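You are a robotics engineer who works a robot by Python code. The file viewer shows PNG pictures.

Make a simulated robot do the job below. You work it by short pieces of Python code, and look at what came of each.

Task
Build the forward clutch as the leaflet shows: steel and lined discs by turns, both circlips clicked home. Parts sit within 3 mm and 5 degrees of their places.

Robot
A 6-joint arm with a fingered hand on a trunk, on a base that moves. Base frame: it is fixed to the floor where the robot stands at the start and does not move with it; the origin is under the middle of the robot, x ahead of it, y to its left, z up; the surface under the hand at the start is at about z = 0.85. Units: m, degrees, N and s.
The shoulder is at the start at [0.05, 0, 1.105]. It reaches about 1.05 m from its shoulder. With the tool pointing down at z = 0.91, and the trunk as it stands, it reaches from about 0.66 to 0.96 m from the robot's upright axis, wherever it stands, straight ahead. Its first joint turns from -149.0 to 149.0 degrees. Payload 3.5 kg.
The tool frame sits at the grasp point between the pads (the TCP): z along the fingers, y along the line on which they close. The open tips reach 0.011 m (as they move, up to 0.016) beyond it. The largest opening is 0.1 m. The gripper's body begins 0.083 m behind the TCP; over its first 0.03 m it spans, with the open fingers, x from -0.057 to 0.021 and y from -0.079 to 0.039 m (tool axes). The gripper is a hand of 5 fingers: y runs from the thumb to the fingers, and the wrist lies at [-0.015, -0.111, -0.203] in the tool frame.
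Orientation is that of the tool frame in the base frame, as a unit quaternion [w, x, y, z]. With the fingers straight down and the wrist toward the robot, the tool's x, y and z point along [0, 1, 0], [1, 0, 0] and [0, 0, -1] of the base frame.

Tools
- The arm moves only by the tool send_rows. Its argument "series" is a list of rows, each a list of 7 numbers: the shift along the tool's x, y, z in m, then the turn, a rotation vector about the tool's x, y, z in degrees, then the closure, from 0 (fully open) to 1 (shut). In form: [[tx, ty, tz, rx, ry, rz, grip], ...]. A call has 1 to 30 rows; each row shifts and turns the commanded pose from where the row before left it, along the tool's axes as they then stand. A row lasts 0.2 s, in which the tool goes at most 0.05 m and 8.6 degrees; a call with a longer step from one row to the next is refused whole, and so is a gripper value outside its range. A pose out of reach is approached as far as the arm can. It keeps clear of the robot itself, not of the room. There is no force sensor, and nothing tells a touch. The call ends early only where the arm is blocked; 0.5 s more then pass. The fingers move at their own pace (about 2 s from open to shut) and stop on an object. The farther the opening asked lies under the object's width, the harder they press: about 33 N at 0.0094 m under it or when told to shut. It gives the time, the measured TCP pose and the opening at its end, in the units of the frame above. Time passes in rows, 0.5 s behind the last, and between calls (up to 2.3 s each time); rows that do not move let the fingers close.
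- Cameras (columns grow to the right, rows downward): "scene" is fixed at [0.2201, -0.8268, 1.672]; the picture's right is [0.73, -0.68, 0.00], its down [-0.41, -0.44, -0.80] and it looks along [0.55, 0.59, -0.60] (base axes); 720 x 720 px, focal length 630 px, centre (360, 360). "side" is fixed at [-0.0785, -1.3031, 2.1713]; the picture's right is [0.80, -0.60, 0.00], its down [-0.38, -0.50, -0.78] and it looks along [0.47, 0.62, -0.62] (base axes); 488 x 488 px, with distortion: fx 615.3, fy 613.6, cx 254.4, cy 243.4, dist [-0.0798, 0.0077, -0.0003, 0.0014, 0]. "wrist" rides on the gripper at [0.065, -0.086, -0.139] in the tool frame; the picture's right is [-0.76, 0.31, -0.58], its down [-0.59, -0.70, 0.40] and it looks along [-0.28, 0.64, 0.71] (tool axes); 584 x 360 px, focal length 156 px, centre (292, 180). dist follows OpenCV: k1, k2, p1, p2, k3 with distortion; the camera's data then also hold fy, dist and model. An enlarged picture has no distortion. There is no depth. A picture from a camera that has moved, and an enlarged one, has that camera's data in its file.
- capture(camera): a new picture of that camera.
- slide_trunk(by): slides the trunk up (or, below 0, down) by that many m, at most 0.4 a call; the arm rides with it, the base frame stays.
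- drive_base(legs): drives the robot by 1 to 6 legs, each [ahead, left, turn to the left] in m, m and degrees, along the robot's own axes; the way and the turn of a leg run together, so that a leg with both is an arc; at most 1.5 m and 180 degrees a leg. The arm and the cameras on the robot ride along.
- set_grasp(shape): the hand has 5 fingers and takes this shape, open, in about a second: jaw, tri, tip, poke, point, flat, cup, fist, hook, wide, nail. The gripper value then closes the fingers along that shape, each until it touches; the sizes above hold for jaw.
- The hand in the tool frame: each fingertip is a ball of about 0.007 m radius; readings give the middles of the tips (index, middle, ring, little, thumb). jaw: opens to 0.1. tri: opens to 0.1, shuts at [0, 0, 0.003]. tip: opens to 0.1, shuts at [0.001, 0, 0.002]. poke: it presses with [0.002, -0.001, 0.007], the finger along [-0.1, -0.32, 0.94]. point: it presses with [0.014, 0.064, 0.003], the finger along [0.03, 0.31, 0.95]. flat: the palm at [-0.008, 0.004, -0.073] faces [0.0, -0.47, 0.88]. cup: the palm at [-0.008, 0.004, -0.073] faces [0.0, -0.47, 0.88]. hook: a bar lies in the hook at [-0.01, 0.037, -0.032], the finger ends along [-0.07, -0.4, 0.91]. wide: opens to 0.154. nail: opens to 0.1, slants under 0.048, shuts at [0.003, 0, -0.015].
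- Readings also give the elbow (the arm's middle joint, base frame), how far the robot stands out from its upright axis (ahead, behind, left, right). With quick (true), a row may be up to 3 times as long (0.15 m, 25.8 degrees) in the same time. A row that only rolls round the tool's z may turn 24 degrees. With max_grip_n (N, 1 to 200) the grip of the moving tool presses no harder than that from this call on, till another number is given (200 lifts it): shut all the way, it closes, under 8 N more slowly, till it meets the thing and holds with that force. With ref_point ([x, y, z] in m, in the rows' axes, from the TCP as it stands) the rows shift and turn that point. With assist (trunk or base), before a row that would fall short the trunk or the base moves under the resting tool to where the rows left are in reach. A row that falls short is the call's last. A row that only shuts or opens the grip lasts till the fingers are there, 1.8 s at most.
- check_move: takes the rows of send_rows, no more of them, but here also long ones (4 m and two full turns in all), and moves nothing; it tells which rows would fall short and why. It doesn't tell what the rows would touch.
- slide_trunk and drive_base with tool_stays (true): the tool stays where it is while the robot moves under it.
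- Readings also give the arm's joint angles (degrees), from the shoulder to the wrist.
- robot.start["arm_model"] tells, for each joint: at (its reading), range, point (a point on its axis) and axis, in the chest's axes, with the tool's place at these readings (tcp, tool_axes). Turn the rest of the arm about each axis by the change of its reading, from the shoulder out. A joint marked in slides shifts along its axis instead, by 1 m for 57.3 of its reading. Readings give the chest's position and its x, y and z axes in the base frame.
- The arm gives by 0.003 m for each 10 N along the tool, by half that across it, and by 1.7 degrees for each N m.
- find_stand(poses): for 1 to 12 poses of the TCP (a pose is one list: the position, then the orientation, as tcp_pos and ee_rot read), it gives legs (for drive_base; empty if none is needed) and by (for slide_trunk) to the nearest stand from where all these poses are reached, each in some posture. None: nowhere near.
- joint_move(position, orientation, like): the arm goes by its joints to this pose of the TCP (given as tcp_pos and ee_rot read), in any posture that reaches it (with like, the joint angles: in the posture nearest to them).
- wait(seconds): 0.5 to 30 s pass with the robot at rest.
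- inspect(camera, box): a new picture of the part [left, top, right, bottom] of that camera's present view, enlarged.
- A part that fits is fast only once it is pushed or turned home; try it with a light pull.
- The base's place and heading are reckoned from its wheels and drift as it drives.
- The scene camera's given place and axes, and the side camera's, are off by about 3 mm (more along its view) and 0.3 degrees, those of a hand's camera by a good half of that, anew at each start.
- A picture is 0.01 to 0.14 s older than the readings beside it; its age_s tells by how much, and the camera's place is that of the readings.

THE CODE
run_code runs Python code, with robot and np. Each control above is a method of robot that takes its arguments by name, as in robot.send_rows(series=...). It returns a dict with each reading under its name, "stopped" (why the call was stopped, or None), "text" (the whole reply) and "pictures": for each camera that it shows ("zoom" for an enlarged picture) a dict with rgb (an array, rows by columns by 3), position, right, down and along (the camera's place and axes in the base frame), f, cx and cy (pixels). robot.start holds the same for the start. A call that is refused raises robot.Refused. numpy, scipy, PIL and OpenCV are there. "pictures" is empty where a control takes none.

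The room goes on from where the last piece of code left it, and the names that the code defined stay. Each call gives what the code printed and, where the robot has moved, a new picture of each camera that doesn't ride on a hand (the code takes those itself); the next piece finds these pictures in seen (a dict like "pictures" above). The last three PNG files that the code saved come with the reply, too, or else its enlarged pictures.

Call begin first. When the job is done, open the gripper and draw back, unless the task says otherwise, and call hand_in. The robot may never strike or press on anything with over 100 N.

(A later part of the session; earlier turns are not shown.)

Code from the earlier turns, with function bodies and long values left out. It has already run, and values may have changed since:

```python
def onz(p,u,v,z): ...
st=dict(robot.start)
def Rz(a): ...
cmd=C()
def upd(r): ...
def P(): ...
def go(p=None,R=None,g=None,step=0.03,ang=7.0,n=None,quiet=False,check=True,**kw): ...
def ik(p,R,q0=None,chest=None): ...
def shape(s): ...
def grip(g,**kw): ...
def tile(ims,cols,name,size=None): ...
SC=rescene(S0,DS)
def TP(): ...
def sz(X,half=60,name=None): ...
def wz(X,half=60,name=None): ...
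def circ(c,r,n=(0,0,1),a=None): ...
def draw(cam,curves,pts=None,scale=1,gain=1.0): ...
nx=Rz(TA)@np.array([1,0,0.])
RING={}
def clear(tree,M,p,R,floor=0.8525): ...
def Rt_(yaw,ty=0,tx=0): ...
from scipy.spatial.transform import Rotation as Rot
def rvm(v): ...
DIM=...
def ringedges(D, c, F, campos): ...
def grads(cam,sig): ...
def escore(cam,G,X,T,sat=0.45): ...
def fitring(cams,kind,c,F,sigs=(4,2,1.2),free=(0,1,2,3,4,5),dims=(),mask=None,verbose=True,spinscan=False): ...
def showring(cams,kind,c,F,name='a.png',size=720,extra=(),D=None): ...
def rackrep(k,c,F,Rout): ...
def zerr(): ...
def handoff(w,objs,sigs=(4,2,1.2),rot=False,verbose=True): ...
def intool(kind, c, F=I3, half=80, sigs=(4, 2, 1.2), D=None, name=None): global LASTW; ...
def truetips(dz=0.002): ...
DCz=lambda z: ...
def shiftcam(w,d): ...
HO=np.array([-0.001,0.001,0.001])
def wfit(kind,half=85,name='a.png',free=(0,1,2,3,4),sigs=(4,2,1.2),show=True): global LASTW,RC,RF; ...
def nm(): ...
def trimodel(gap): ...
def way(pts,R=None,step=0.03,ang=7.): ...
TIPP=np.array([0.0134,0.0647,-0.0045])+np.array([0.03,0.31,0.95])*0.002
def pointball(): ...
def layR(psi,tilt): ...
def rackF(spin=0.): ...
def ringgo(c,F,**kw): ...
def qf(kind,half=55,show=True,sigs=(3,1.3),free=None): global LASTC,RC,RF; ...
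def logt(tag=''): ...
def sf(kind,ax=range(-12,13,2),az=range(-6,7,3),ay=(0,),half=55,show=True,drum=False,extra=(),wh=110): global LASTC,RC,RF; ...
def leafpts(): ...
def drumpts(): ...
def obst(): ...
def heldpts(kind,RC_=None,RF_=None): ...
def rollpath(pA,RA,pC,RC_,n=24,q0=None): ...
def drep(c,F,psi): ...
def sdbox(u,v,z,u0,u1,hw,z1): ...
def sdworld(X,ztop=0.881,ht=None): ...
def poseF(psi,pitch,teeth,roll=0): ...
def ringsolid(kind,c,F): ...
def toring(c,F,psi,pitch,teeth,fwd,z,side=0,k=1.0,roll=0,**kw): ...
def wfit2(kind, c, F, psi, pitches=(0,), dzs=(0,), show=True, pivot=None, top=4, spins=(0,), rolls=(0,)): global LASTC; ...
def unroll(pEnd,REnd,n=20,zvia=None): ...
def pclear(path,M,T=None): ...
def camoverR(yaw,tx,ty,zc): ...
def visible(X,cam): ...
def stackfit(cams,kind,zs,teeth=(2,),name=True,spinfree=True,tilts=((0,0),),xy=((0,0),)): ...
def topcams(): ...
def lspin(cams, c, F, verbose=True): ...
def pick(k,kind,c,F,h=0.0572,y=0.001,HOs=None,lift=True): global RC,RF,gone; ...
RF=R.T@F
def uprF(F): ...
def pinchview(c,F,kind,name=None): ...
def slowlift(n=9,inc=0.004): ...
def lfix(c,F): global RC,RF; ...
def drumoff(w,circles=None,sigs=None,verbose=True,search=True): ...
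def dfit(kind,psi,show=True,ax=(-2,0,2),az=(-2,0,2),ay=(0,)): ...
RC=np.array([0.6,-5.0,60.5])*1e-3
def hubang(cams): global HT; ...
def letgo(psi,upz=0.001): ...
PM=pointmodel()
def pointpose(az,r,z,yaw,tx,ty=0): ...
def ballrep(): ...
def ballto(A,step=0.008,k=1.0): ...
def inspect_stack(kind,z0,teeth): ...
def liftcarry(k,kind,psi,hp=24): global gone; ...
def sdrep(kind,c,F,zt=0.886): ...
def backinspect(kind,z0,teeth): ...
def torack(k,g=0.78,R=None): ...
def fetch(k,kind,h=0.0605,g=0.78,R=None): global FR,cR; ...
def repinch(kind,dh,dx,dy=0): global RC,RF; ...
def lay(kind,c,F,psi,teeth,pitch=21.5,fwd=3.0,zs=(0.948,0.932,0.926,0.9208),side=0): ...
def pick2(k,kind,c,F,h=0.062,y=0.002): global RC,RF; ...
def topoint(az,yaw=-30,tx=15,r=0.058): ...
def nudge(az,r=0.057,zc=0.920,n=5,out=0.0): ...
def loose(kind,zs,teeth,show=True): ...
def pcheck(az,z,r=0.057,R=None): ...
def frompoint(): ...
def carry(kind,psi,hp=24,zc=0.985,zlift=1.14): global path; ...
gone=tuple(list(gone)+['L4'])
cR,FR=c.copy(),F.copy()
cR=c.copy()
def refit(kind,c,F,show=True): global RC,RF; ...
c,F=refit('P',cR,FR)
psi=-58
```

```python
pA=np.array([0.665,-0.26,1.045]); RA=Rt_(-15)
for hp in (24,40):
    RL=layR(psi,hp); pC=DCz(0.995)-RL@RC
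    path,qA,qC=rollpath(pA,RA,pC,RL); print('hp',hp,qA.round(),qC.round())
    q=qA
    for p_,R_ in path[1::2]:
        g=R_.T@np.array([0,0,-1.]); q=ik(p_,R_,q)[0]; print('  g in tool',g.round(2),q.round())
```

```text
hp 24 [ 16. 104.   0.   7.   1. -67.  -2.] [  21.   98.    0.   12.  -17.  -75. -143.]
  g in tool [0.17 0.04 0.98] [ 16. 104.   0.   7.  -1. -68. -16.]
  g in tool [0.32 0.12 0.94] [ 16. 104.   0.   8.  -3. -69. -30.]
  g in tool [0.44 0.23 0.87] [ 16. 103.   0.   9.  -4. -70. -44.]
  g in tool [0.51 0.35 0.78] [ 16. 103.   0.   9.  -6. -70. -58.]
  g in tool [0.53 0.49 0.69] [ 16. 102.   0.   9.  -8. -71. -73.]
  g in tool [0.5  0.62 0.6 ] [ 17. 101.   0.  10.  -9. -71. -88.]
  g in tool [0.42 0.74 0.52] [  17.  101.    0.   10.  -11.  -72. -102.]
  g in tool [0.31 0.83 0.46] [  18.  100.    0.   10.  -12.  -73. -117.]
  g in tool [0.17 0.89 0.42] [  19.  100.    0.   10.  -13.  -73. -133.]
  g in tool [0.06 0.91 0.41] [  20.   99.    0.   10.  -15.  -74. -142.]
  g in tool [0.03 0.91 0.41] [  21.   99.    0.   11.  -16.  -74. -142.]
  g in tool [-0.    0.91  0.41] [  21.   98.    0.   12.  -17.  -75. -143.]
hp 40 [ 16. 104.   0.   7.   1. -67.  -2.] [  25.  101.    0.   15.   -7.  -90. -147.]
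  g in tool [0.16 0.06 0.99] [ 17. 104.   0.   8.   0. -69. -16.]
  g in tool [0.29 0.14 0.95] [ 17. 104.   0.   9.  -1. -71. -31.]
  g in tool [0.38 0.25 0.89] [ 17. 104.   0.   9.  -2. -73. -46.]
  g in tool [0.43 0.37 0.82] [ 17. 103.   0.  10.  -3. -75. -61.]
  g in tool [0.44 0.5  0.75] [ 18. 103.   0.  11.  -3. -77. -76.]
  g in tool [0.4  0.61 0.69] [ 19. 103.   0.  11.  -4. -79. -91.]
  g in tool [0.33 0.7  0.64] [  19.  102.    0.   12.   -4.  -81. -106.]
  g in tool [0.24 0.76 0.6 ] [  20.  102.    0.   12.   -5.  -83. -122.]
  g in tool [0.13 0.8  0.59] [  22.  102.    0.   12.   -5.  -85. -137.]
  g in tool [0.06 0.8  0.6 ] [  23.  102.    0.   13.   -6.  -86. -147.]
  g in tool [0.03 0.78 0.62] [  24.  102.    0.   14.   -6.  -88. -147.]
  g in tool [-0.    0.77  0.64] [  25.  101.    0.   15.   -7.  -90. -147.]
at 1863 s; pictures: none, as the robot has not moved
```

```python
def yawpath(pA,pC,psi0,psi1,t1,n=24,pw=1.0):
    out=[]
    for s in np.linspace(0,1,n+1)[1:]:
        out.append((pA+(pC-pA)*s,layR(psi0+(psi1-psi0)*s,90+(t1-90)*min(1,s*pw))))
    return out
print(np.abs(layR(165,90)-RA).max())
RL=layR(psi,40); pC=DCz(0.995)-RL@RC
for pw in (1.0,1.3):
    path=yawpath(pA,pC,165,302,40,pw=pw); q=qA
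    for p_,R_ in path[1::2]:
        q=ik(p_,R_,q)[0]; print('  ',(R_.T@[0,0,-1.]).round(2),q.round())
    print('clear',pclear(path,np.vstack([trimodel(3),heldpts('P')])))
```

```text
2.7755575615628914e-16
   [-0.    0.07  1.  ] [ 20. 104.   0.   8.   9. -72. -16.]
   [0.   0.14 0.99] [ 22. 104.   0.  10.  14. -79. -29.]
   [0.   0.22 0.98] [ 23. 103.   0.  12.  16. -85. -41.]
   [0.   0.29 0.96] [ 24. 103.   0.  14.  16. -91. -53.]
   [0.   0.36 0.93] [ 24. 103.   0.  15.  15. -96. -64.]
   [-0.    0.42  0.91] [  24.  103.    0.   16.   12. -100.  -75.]
   [0.   0.49 0.87] [  23.  102.    0.   17.    8. -102.  -87.]
   [-0.    0.55  0.84] [  23.  102.    0.   18.    4. -103.  -99.]
   [0.   0.61 0.79] [  23.  102.    0.   17.   -0. -102. -111.]
   [-0.    0.66  0.75] [  23.  102.    0.   17.   -4.  -99. -123.]
   [0.   0.72 0.7 ] [  23.  102.    0.   16.   -6.  -95. -135.]
   [-0.    0.77  0.64] [  25.  101.    0.   15.   -7.  -90. -147.]
clear 8.147188745073437
   [0.   0.09 1.  ] [ 19. 104.   0.   9.   9. -74. -16.]
   [0.   0.19 0.98] [ 21. 104.   0.  11.  13. -81. -29.]
   [0.   0.28 0.96] [ 22. 103.   0.  13.  14. -88. -40.]
   [0.   0.37 0.93] [ 22. 103.   0.  15.  12. -94. -51.]
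   [-0.    0.46  0.89] [ 22. 103.   0.  16.   9. -98. -63.]
   [0.   0.54 0.84] [  21.  102.    0.   17.    4. -101.  -74.]
   [0.   0.61 0.79] [  21.  102.    0.   17.   -1. -102.  -86.]
   [0.   0.69 0.73] [  20.  102.    0.   17.   -6. -101.  -98.]
   [-0.    0.75  0.66] [  20.  101.    0.   16.  -11.  -98. -109.]
   [-0.    0.77  0.64] [  21.  101.    0.   16.  -11.  -95. -122.]
   [0.   0.77 0.64] [  23.  101.    0.   16.   -9.  -92. -134.]
   [-0.    0.77  0.64] [  25.  101.    0.   15.   -7.  -90. -147.]
clear 19.958994874011704
at 1863 s; pictures: none, as the robot has not moved
```

```python
ok=slowlift(); print(ok)
c,F=sf('P',show=False); c,F=refit('P',c,F)
```

```text
1864.1 [[7.1, 7.2, 1.3], [-8.1, 7.5, 2.9], [-0.1, -6.3, 0.8]] 0.0029 [ 4.8 -4.3 -1. ]
 1864.9 [[6.2, 6.8, 2.2], [-8.1, 7.5, 2.9], [-0.1, -6.3, 0.8]] 0.0032 [ 3.6 -4.1 -0.5]
 1865.5 [[6.2, 6.8, 2.2], [-8.1, 7.5, 2.9], [-0.1, -6.3, 0.8]] 0.0032 [ 4.5 -4.1 -0.6]
 1866.4 [[6.2, 6.8, 2.2], [-9.3, 7.0, 3.2], [-0.1, -6.3, 0.8]] 0.0032 [ 4.1 -4.3  0.1]
 1867.3 [[6.2, 6.8, 2.2], [-9.3, 7.0, 3.2], [-0.1, -6.3, 0.8]] 0.0032 [ 3.8 -1.7  1. ]
 1868.2 [[6.2, 6.8, 2.2], [-9.3, 7.0, 3.2], [-0.1, -6.3, 0.8]] 0.005 [ 3.6 -3.8  0.3]
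 1869.1 [[3.1, 6.7, 1.8], [-10.1, 5.6, 3.1], [-0.1, -6.3, 0.8]] 0.0039 [ 4.7 -4.2  0.3]
 1870.1 [[12.8, 8.2, 2.3], [-8.9, 5.9, 2.3], [0.9, -5.9, 0.9]] 0.0 [ 3.6 -3.1  1.1]
 1870.8 [[9.8, 7.5, 2.8], [-8.9, 5.9, 2.3], [0.9, -5.9, 0.9]] 0.0 [ 4.4 -5.   0.8]
True
score 0.802 c [0.7204 0.2433 0.9548] n [ 0.994 -0.09  -0.062]
 RC [-0.6 -3.8 62.5] n [-0.12   0.991  0.065] tip R [61.3 61.2 61.3] tip n [ 6.   6.7 -6.3]
ring c [0.7198 0.2426 0.955 ] n [ 0.994 -0.089 -0.061] score 0.848 {}
HO [ 1.  -0.4 -1.6] score 0.79
ring c [0.7198 0.2426 0.9551] n [ 0.994 -0.088 -0.06 ] score 0.822 {}
 RC [-0.3 -3.6 61.3] tips in ring [[59.5, -8.9, 6.1], [59.2, 9.9, 6.7], [60.1, 1.6, -6.3]]
true tips R [58.2 58.  58.2]
at 1871 s; pictures: scene, side, p189.png
```

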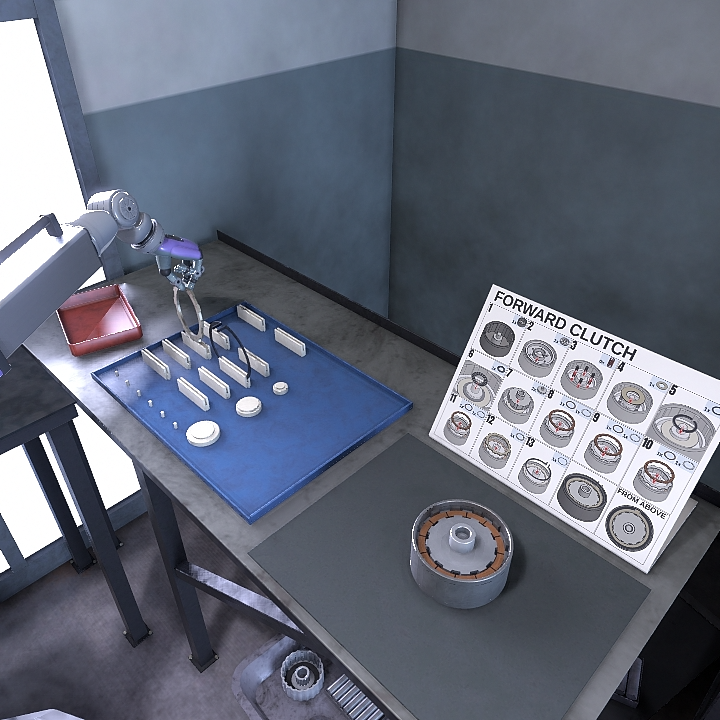

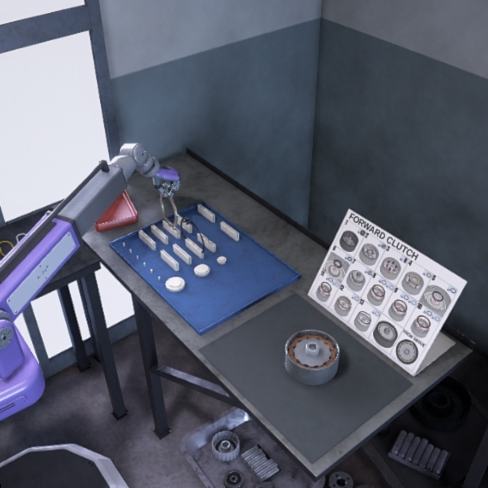

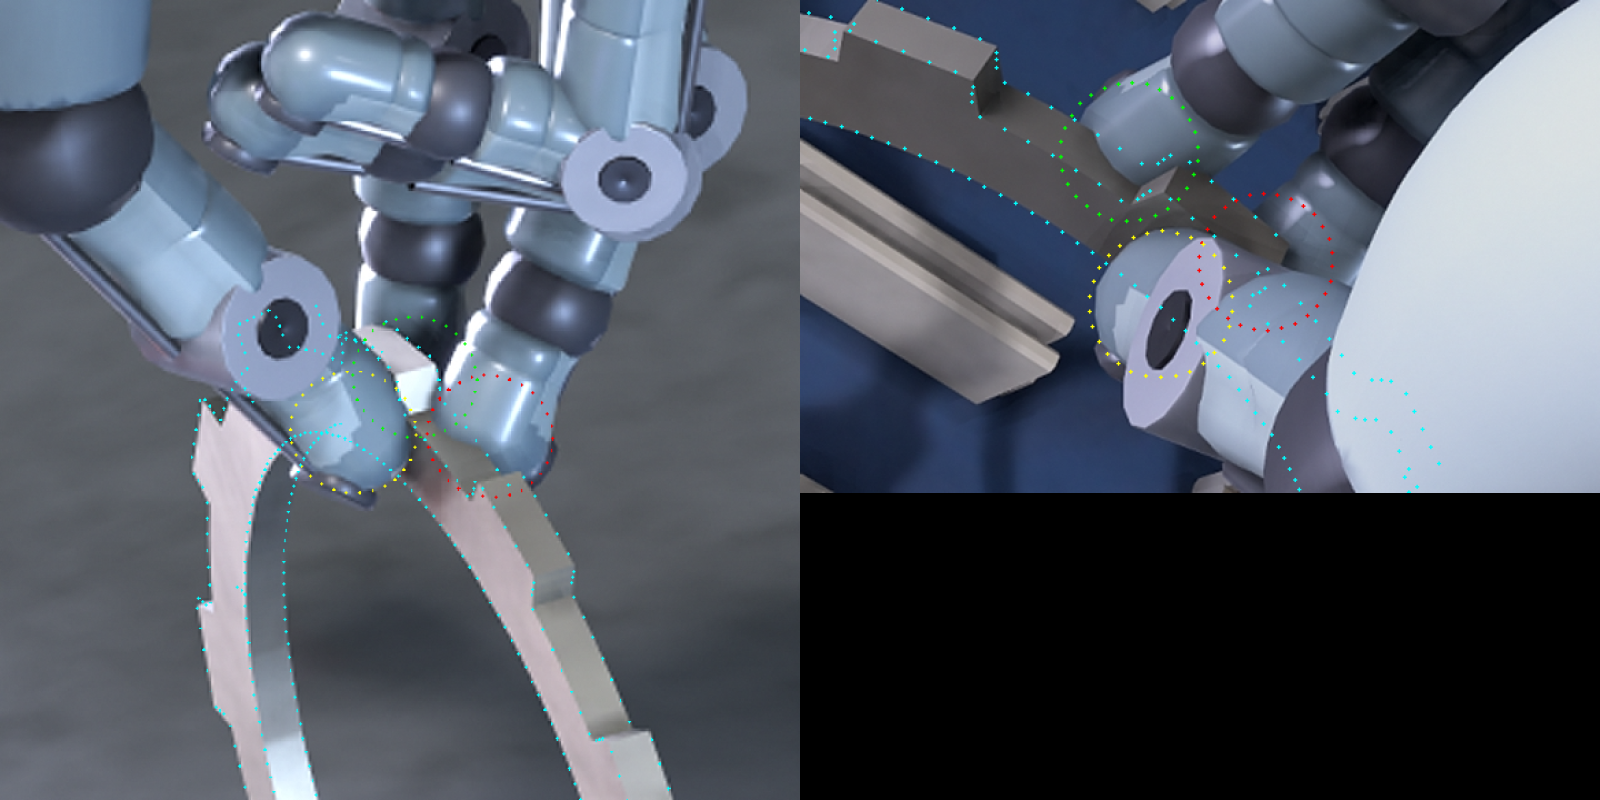

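```python
for i in range(8):
    upd(robot.wait(seconds=0.7)); logt()
c,F=qf('P',show=False)
```

```text
1871.5 [[9.8, 7.5, 2.8], [-8.9, 5.9, 2.3], [0.9, -5.9, 0.9]] 0.0 [ 4.4 -5.1  0.8]
 1872.2 [[10.9, 6.3, 2.3], [-8.9, 5.9, 2.3], [-0.3, -7.0, 0.6]] 0.0 [ 4.4 -5.1  0.8]
 1872.9 [[7.5, 8.7, 3.6], [-9.8, 2.5, 0.1], [4.2, -6.5, 0.7]] 0.0027 [ 4.4 -5.1  0.8]
 1873.6 [[7.5, 8.7, 3.6], [-9.8, 2.5, 0.1], [4.2, -6.5, 0.7]] 0.0026 [ 4.4 -5.1  0.8]
 1874.3 [[7.5, 8.7, 3.6], [-9.8, 2.5, 0.1], [2.8, -6.7, 0.3]] 0.0026 [ 4.4 -5.1  0.8]
 1875.0 [[7.5, 8.7, 3.6], [-9.0, 4.1, 0.8], [2.8, -6.7, 0.3]] 0.0026 [ 4.4 -5.1  0.8]
 1875.7 [[9.6, 7.1, 2.2], [-8.1, 8.2, 3.1], [-2.6, -5.6, -0.1]] 0.0019 [ 4.4 -5.1  0.8]
 1876.4 [[6.6, -1.5, -0.2], [-7.0, 9.6, 4.0], [-13.5, -0.4, -2.5]] 0.0 [ 4.4 -5.1  0.8]
ring c [0.7191 0.2449 0.9597] n [ 0.989 -0.145 -0.04 ] score 0.436 {}
 RC [ 2.  -4.2 56.7] tips in ring [[57.1, -1.6, -0.7], [52.9, 9.6, 12.8], [58.5, 18.1, 3.8]]
at 1876 s; pictures: scene, side, 3893_zoom.png, 3894_zoom.png
```

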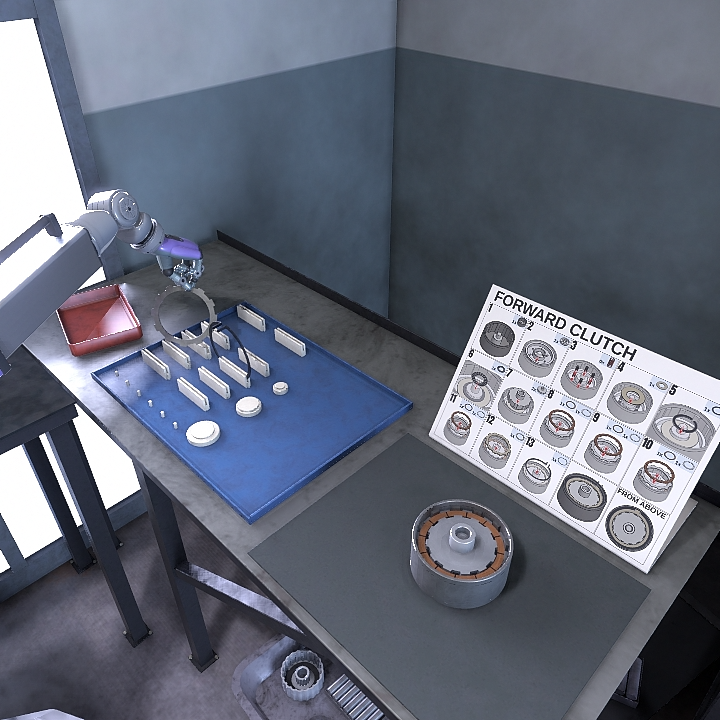

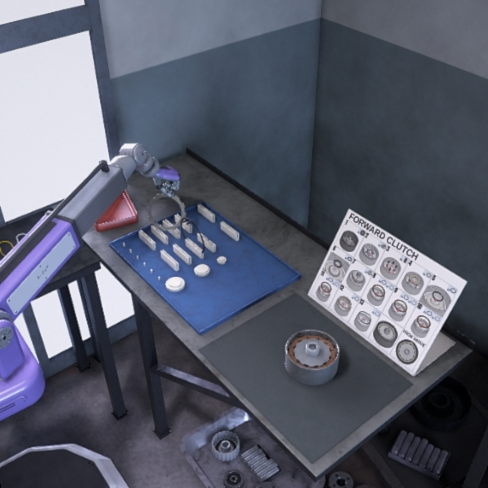

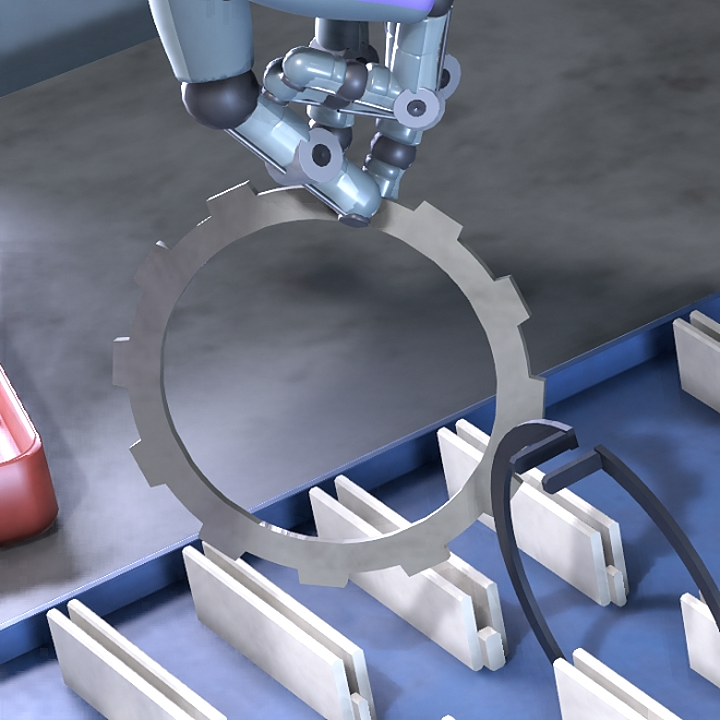

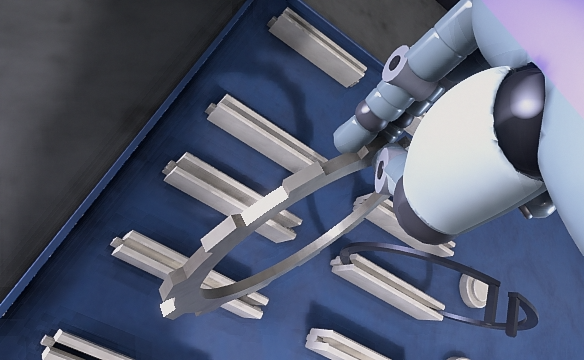

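```python
logt()
RF=np.c_[[0,0,-1.],[-1,0,0],[0,1.,0]]; RF[:,1]=np.cross(RF[:,2],RF[:,0]); RC=np.array([0,0,0.062])
p,R=TP(); cams=[sz(p+HO+R@RC,60),shiftcam(wz(p+R@RC,110),HO)]
best=[]; G=[grads(k,4) for k in cams]
for yaw in range(-90,90,5):
  for tl in (-10,-5,0,5,10):
    for ox in (-8,-4,0,4):
      for oy in (-4,0,4):
        for sp in (-8,-4,0,4,8):
          Q=Rz(yaw)@rvm([tl,0,0])@rvm([0,sp,0]); c_=p+HO+R@(np.array([ox,oy,0])*1e-3+Q@RC); F_=R@Q@RF
          s=0
          for k,g in zip(cams,G):
              X,T=ringedges(DIM['P'],c_,F_,np.array(k['position'])); s+=escore(k,g,X[::3],T[::3])
          best.append((s,yaw,tl,ox,oy,sp,c_,F_))
best.sort(key=lambda o:-o[0]); print([b[:6] for b in best[:4]])
c,F,_=fitring(cams,'P',best[0][6],best[0][7],sigs=(4,2,1.2)); showring(cams,'P',c,F,name=nm(),size=800)
RC=R.T@(c-p-HO); RF=R.T@F; print(RC,RF[:,2],((truetips()-c)@F*1000).round(1))
```

```text
1876.4 [[6.6, -1.5, -0.2], [-7.0, 9.6, 4.0], [-13.5, -0.4, -2.5]] 0.0 [ 4.4 -5.1  0.8]
[(np.float64(1.5241053580772017), -60, 5, 4, -4, 8), (np.float64(1.5216178449816948), -60, 5, 0, -4, 8), (np.float64(1.5172273735410093), -55, 5, 0, -4, 8), (np.float64(1.5099603958603391), -65, 5, 4, -4, 8)]
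ring c [0.7104 0.2449 0.9501] n [ 0.461  0.882 -0.099] score 0.524 {}
[ 0.0022 -0.0129  0.0662] [0.8677 0.4868 0.1008] [[ 65.2  -6.9   2.9]
 [ 64.1  10.1  -3.1]
 [ 68.1   3.5 -14.2]]
at 1876 s; pictures: p190.png
```

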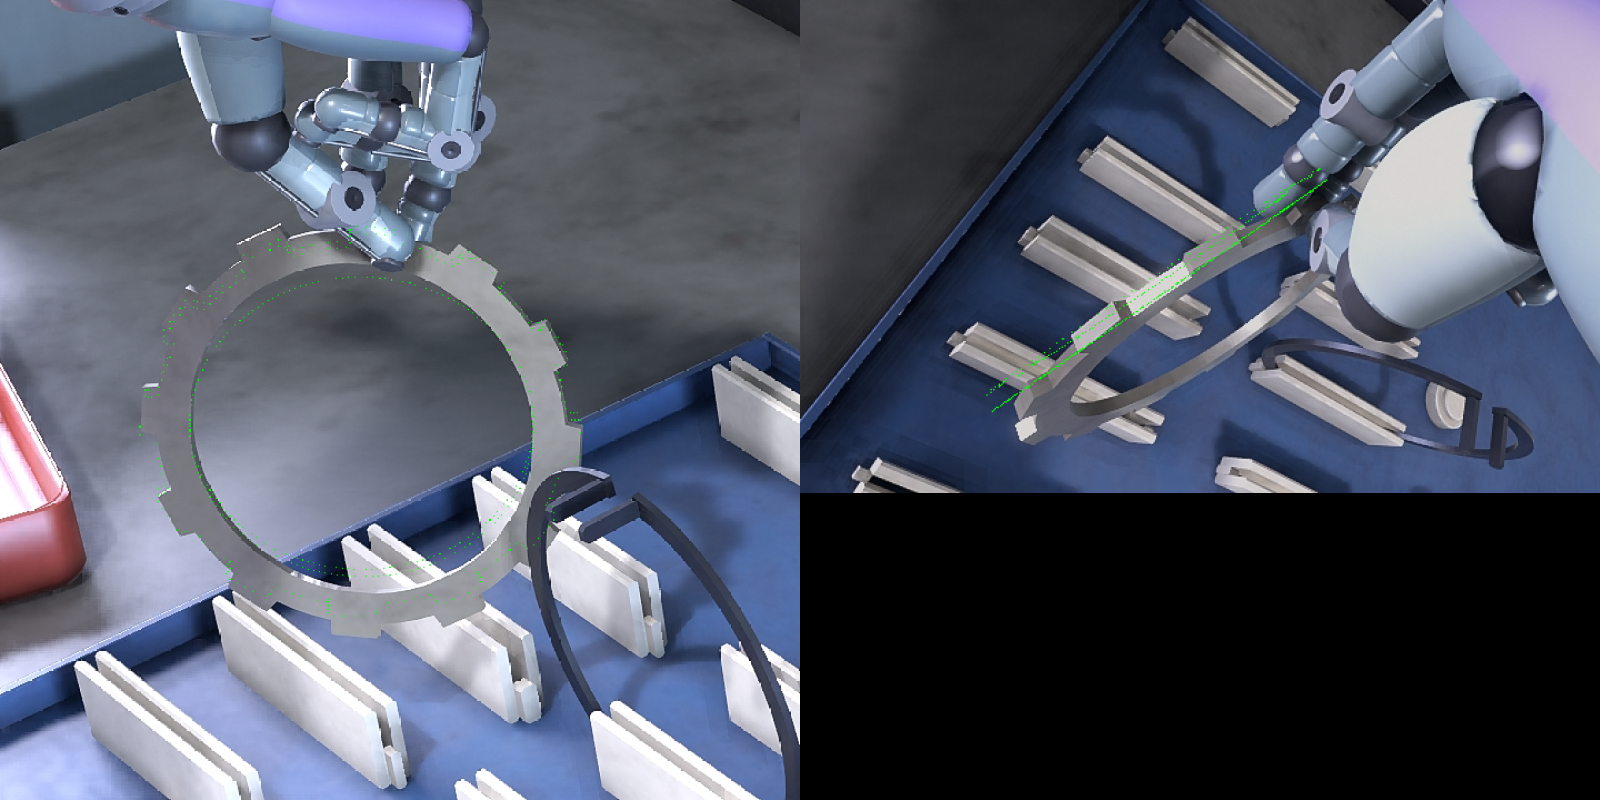

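```python
RF0=np.c_[[0,0,-1.],[-1,0,0],[0,1.,0]]; RF0[:,1]=np.cross(RF0[:,2],RF0[:,0]); RC0=np.array([0,0,0.060])
best=[]; G=[grads(k,4) for k in cams]
for yaw in range(-75,-40,5):
  for tl in (5,10,15,20,25):
    for ox in (-8,-4,0,4):
      for oy in (-4,0,4):
        for sp in (-8,-4,0,4,8):
          Q=Rz(yaw)@rvm([tl,0,0])@rvm([0,sp,0]); c_=p+HO+R@(np.array([ox,oy,0])*1e-3+Q@RC0); F_=R@Q@RF0
          s=0
          for k,g,w_ in zip(cams,G,(2,1)):
              X,T=ringedges(DIM['P'],c_,F_,np.array(k['position'])); s+=w_*escore(k,g,X[::3],T[::3])
          best.append((s,yaw,tl,ox,oy,sp,c_,F_))
best.sort(key=lambda o:-o[0]); print([b[:6] for b in best[:4]])
res=[]
for b in best[:4]:
    c,F,_=fitring(cams,'P',b[6],b[7],sigs=(4,2,1.2)); res.append((np.mean([escore(k,grads(k,1.2),*ringedges(DIM['P'],c,F,np.array(k['position']))) for k in cams]),c,F))
_,c,F=max(res,key=lambda o:o[0]); showring(cams,'P',c,F,name=nm(),size=800)
RC=R.T@(c-p-HO); RF=R.T@F; print(RC,RF[:,2],((truetips()-c)@F*1000).round(1))
```

```text
[(np.float64(2.5017233149638325), -50, 20, -4, 0, 8), (np.float64(2.3998502622557973), -50, 15, -4, -4, 8), (np.float64(2.394244144076543), -50, 20, -4, -4, 8), (np.float64(2.3725928345715754), -50, 25, -4, 0, 8)]
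ring c [0.7024 0.2276 0.9611] n [ 0.584  0.733 -0.347] score 0.802 {}
ring c [0.7035 0.23   0.9595] n [ 0.551  0.772 -0.318] score 0.716 {}
ring c [0.7025 0.2276 0.9609] n [ 0.583  0.735 -0.346] score 0.801 {}
ring c [0.7024 0.2277 0.961 ] n [ 0.581  0.736 -0.347] score 0.800 {}
[-0.0149 -0.0215  0.0553] [0.7154 0.6048 0.3499] [[59.9 -7.2  8.7]
 [57.4 10.6  7.2]
 [58.9  6.9 -5.8]]
at 1876 s; pictures: p191.png
```

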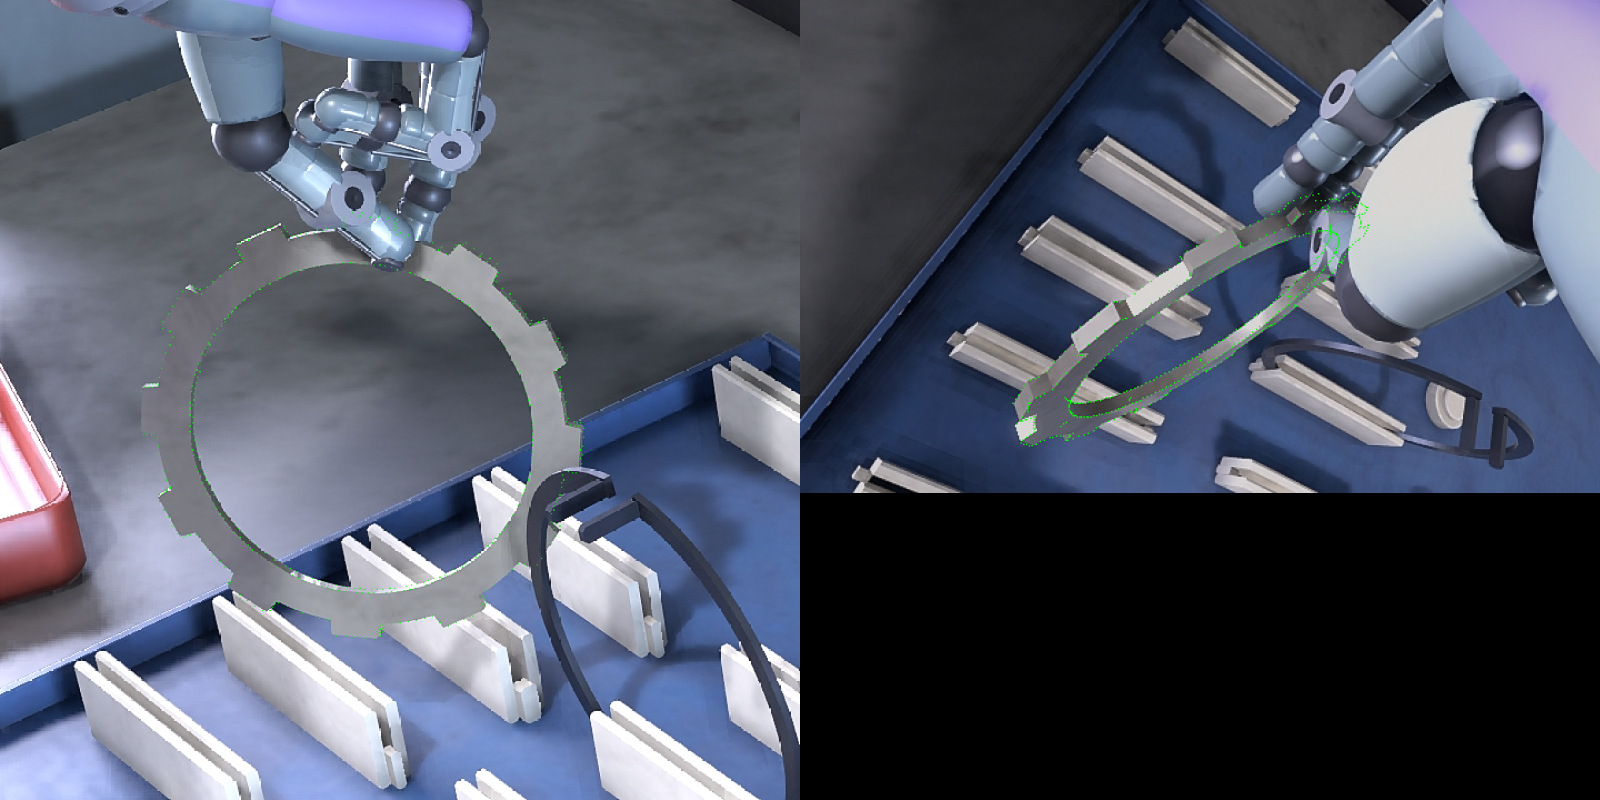

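```python
Ft=rackF(0.); ct=RING['PP'].copy(); ct[2]=0.956
Rn_=Ft@RF.T; pn=ct-Rn_@RC
print(pn.round(3),Rn_.round(2),ik(pn,Rn_)[0].round(1), np.degrees(Rot.from_matrix(Rn_@R.T).magnitude()))
from scipy.spatial.transform import Slerp
sl=Slerp([0,1],Rot.from_matrix([R,Rn_])); path=[]
for s in np.linspace(0,1,9)[1:]:
    Rs=sl(s).as_matrix(); cs=c+(ct-c)*s; path.append((cs-Rs@RC,Rs))
gone=tuple(list(gone)+['PP']) if 'PP' not in gone else gone
T=obst(); print([round(clear(T,heldpts('P'),p_,R_)*1000) for p_,R_ in path],[round(clear(T,trimodel(3),p_,R_)*1000) for p_,R_ in path])
```

```text
[0.729 0.248 1.017] [[ 0.69  0.63  0.35]
 [ 0.7  -0.7  -0.12]
 [ 0.17  0.33 -0.93]] [-36.1  94.9   0.   13.7 -55.4 -79.4  89. ] 52.45870268641827
[10, 9, 9, 9, 8, 8, 8, 9] [84, 83, 83, 84, 84, 84, 85, 86]
at 1876 s; pictures: none, as the robot has not moved
```

```python
off=cmd.p-(p+HO); Qe=cmd.R@R.T
way([(p_+off,Qe@R_) for p_,R_ in path],step=0.02,ang=8); logt()
c,F=sf('P',ax=(-8,-4,0,4,8),az=(-12,-6,0,6,12),ay=(-4,0,4)); rackrep('PP',c,F,0.067); print(((truetips()-c)@F*1000).round(1))
```

```text
1878.6 [[6.3, 2.0, 0.1], [-10.0, -12.2, -7.3], [18.2, 13.8, -8.4]] 0.0001 [ 3.9 -3.8  0.9]
score 0.496 c [0.7213 0.2495 0.9577] n [ 0.96   0.275 -0.056]
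 RC [-15.1 -24.8  52.2] n [0.848 0.391 0.357] tip R [61.6 59.9 76.2] tip n [ 10.  -12.   21.7]
bottom: across -7.2 along 2.4 above slot top 12.8; tilt -3.2 twist 13.9 spin -4.9
[[ 59.6  -4.5  10.8]
 [ 57.2 -10.  -11.3]
 [ 74.3  -3.5  22.4]]
at 1880 s; pictures: scene, side, p192.png
```

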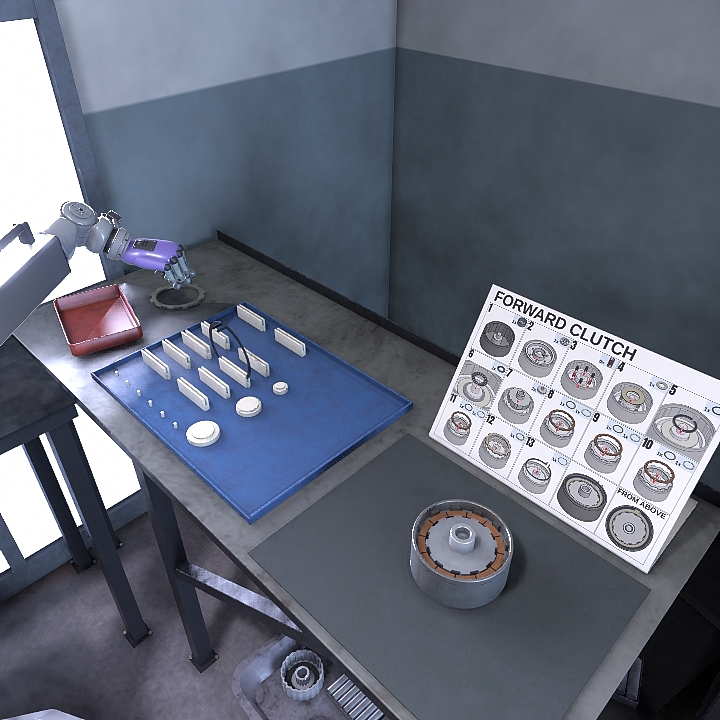

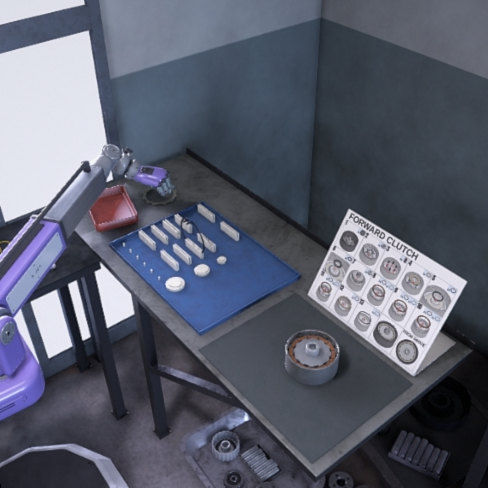

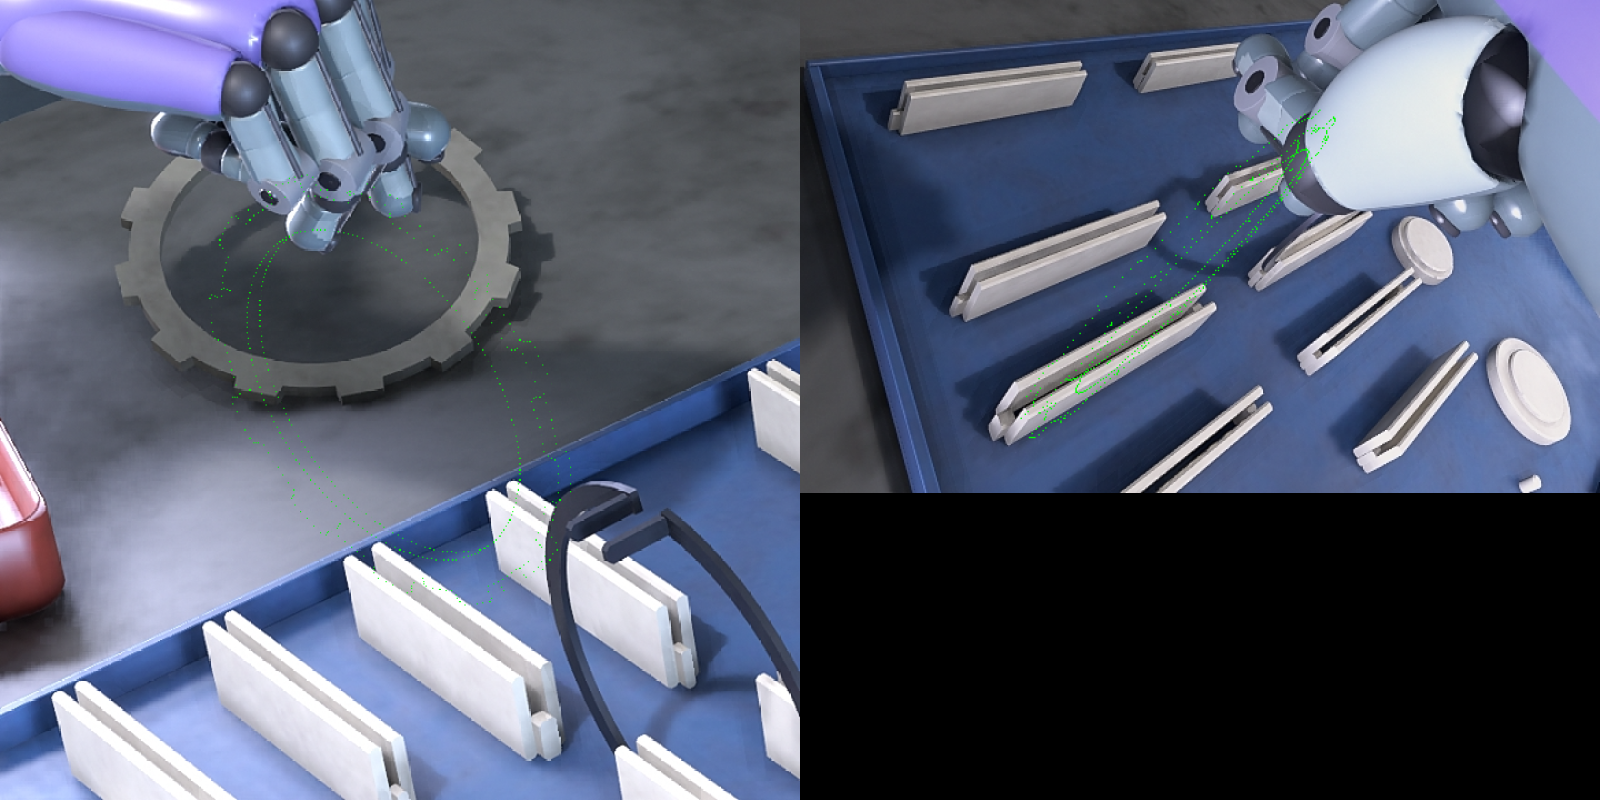

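```python
grip(0.5); logt()
way([(cmd.p+[0,0,0.05],cmd.R),(np.array([0.70,0.27,1.10]),Rt_(20))],step=0.03,ang=7); logt()
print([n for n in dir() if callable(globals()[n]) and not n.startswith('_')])
```

```text
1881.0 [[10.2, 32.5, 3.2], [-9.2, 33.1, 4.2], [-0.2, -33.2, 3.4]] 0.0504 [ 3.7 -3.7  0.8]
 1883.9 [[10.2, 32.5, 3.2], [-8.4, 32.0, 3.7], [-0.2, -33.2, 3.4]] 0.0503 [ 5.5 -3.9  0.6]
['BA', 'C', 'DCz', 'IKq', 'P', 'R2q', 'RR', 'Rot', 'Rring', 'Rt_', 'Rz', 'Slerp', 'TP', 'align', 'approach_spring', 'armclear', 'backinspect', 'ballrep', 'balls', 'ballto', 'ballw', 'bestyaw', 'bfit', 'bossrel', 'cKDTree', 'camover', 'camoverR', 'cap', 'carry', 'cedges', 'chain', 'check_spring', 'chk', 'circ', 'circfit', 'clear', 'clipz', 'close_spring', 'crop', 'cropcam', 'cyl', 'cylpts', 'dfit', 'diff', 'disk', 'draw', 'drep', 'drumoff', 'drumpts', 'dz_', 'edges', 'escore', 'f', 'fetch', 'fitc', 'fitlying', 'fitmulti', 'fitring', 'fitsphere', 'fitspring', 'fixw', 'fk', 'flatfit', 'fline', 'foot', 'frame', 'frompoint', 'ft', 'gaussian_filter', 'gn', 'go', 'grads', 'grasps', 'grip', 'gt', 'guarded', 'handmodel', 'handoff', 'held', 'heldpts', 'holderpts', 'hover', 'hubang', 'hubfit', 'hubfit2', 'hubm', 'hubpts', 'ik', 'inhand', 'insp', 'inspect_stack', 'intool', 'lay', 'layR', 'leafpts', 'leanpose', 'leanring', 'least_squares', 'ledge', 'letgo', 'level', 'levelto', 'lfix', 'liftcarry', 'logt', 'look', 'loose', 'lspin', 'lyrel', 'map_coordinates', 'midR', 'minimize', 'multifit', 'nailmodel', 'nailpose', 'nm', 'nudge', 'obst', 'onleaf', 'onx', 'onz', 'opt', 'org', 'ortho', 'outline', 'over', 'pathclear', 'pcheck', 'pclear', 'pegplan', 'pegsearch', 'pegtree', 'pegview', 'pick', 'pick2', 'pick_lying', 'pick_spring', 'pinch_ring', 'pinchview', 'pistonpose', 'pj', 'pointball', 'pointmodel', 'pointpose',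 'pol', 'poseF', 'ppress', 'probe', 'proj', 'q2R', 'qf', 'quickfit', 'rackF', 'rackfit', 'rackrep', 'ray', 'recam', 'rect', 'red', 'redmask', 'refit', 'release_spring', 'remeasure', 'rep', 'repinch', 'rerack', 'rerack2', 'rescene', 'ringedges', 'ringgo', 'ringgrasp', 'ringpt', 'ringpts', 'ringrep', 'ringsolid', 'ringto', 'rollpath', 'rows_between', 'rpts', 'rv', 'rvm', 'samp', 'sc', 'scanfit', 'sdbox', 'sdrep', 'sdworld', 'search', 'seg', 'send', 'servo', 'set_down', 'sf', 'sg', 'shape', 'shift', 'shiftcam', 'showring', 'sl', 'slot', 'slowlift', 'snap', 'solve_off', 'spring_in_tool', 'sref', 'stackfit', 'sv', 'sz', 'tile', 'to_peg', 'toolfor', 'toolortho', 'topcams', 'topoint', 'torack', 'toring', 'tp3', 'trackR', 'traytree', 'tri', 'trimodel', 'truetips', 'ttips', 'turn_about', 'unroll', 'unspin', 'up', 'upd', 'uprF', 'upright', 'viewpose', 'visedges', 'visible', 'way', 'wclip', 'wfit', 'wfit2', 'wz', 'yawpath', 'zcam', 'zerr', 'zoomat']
at 1884 s; pictures: scene, side
```

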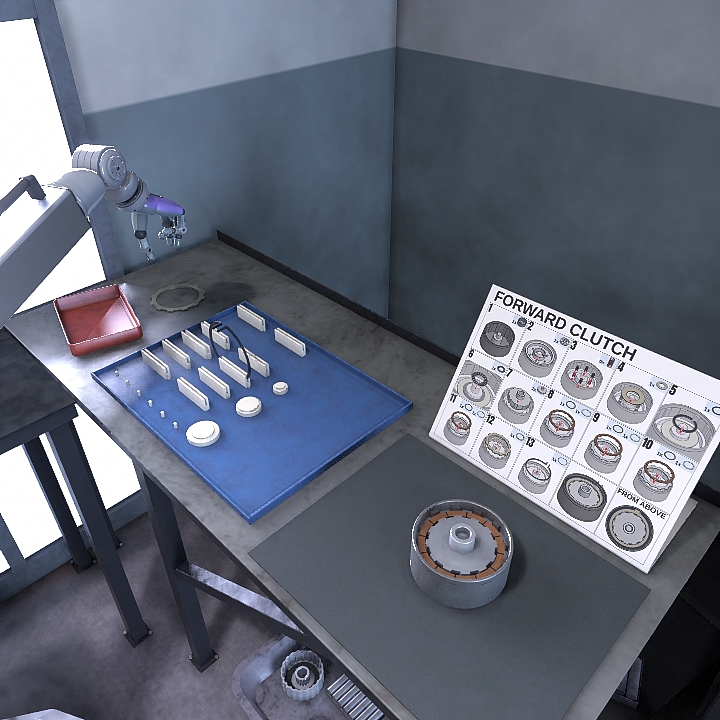

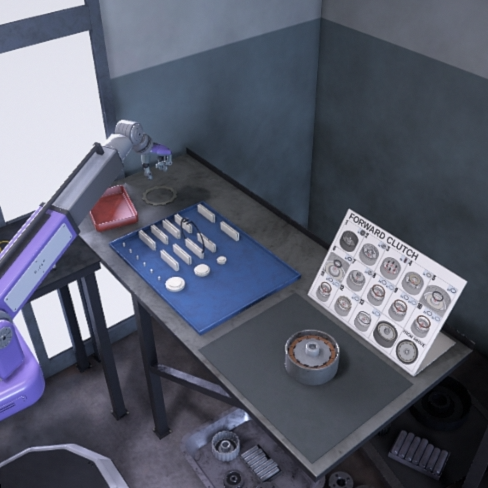

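```python
s=sz(np.array([0.8,0.47,0.852]),50); c0=onz(SC,177.5,297,0.855); print(c0)
s=sz(c0,40); c0[2]=0.8525
c,F,_=fitring([s],'P',c0,np.eye(3),sigs=(6,3,1.5),free=(0,1,5),spinscan=True)
w=shiftcam(wz(c,70),HO); showring([s,w],'P',c,F,name=nm(),size=800)
cP,FP=c.copy(),F.copy(); print(np.degrees(np.arctan2(F[1,0],F[0,0]))%30, st['chest'] if 'chest' in st else [k for k in st])
```

```text
[0.8049 0.4703 0.855 ]
ring c [0.8058 0.471  0.8525] n [0. 0. 1.] score 0.826 {}
14.480539497480388 ['stopped', 'text', 't', 'tcp_pos', 'ee_rot', 'finger_gap', 'shape', 'fingertips', 'joint angles', 'elbow', 'trunk travel left (down, up)', 'robot x, y, heading', 'stands out', 'chest position', 'chest axes', 'pictures', 'arm_model', "joints allow a turn about the tool's z of"]
at 1884 s; pictures: p193.png
```

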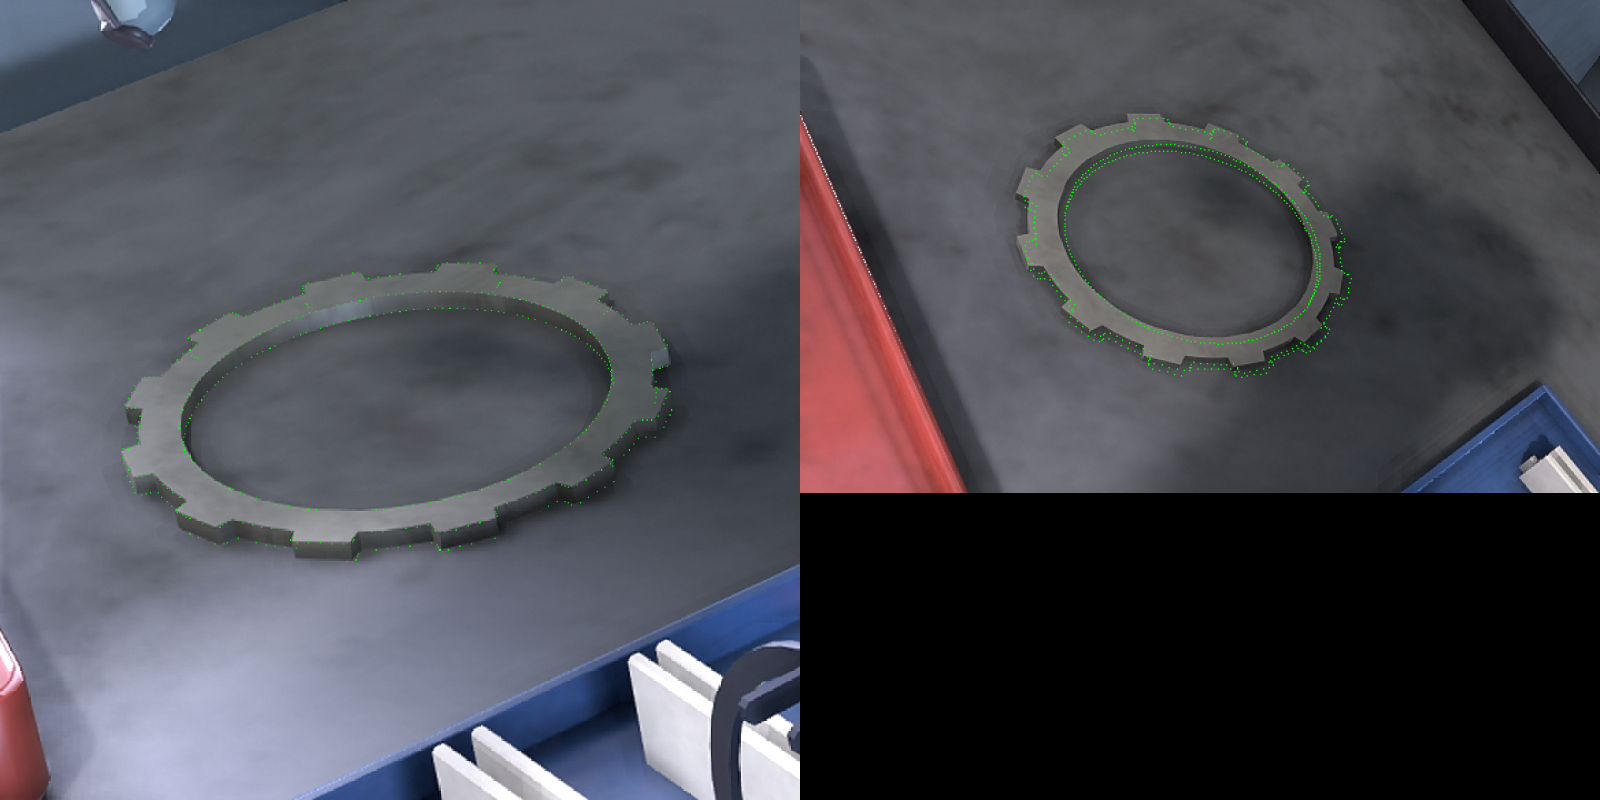

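```python
for nm_,(u,v,z) in dict(trayA=(92,373,0.866),trayB=(244,303,0.866),binTR=(116,285,0.89),binBR=(143,326,0.89),binBL=(70,345,0.89),binBRfoot=(141,338,0.85),binBLfoot=(74,356,0.85)).items(): print(nm_,onz(SC,u,v,z).round(3))
print(st['stands out'],st['robot x, y, heading'],st['trunk travel left (down, up)'])
for pt in ([0.765,0.405],[0.755,0.415],[0.75,0.41]):
    yaw=np.degrees(np.arctan2(pt[1]+0.081,pt[0]+0.052))
    for z in (0.86,0.96): print(pt,z,ik(np.r_[pt,z],Rt_(yaw))[0].round(1))
for tx in (10,15,20,25): print(tx,ik(np.array([0.785,0.456,0.86]),Rt_(33,0,tx))[0].round(1),Rt_(33,0,tx)[:,2].round(2))
```

```text
trayA [0.513 0.305 0.866]
trayB [0.9   0.318 0.866]
binTR [0.699 0.568 0.89 ]
binBR [0.66  0.357 0.89 ]
binBL [0.511 0.397 0.89 ]
binBRfoot [0.656 0.376 0.85 ]
binBLfoot [0.516 0.413 0.85 ]
[0.822, 0.35, 0.395, 0.31] [-0.0492, -0.0802, -0.2] [-0.6, 0.11]
[0.765, 0.405] 0.86 [-31.6  87.    0.   18.2  -0.6 -50.    0.9]
[0.765, 0.405] 0.96 [-31.6  94.2   0.   18.3  -0.5 -57.2   0.8]
[0.755, 0.415] 0.86 [-32.4  87.    0.   18.   -0.6 -50.    1. ]
[0.755, 0.415] 0.96 [-32.4  94.2   0.   18.1  -0.6 -57.2   0.9]
[0.75, 0.41] 0.86 [-32.3  87.    0.   17.6  -0.6 -50.    1. ]
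[0.75, 0.41] 0.96 [-32.3  94.2   0.   17.7  -0.6 -57.2   0.9]
10 [-33.5  88.3   0.   22.9  -0.2 -61.3   0.4] [-0.15 -0.09 -0.98]
15 [-33.5  88.7   0.   24.   -0.2 -66.7   0.4] [-0.22 -0.14 -0.97]
20 [-33.5  89.    0.   25.1  -0.1 -72.    0.4] [-0.29 -0.19 -0.94]
25 [-33.5  89.2   0.   26.2  -0.1 -77.2   0.4] [-0.35 -0.23 -0.91]
at 1884 s; pictures: none, as the robot has not moved
```

```python
shape('point'); upd(robot.wait(seconds=1))
tgtP=np.array([0.765,0.405,0.8525]); u=tgtP-cP; u[2]=0; L=np.linalg.norm(u); u/=L
Rp=Rt_(40,0,5); tipo=TIPP+np.array([0.03,0.31,0.95])*0.002
A=cP+u*0.028
for z in (0.93,0.858): print(ik(np.r_[A[:2],z]-Rp@tipo,Rp)[0].round(1))
X=np.r_[A[:2],0.857]-Rp@tipo+PM[:,:3]@Rp.T; far=np.linalg.norm(PM[:,:3]-TIPP,axis=1)>0.02; print('lowest other',(X[:,2]-PM[:,3])[far].min())
way([(np.r_[A[:2],1.0]-Rp@tipo,Rp),(np.r_[A[:2],0.89]-Rp@tipo,Rp)],step=0.025)
HO[:]=0; v=intool('P',cP,F=FP,half=110,sigs=(6,3,1.2)); print(pointball(),zerr())
s=sz(cP,40); tile([draw(s,[circ(pointball(),0.007,np.array(s['along']),np.arange(0,360,10))]),draw(LASTW,[ringedges(DIM['P'],cP,FP,np.array(LASTW['position']))[0]])],2,nm(),size=800)
```

```text
[-30.4  93.    0.   18.4   5.8 -61.5 -11. ]
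[-30.4  87.9   0.   18.4   6.1 -56.4 -11.6]
lowest other 0.8728616778425344
in tool [31.4 96.7 35. ] HO [ 0.1 -5.2  0.1]
[0.7939 0.4383 0.893 ] 1.050286611877671
at 1889 s; pictures: scene, side, p194.png
```

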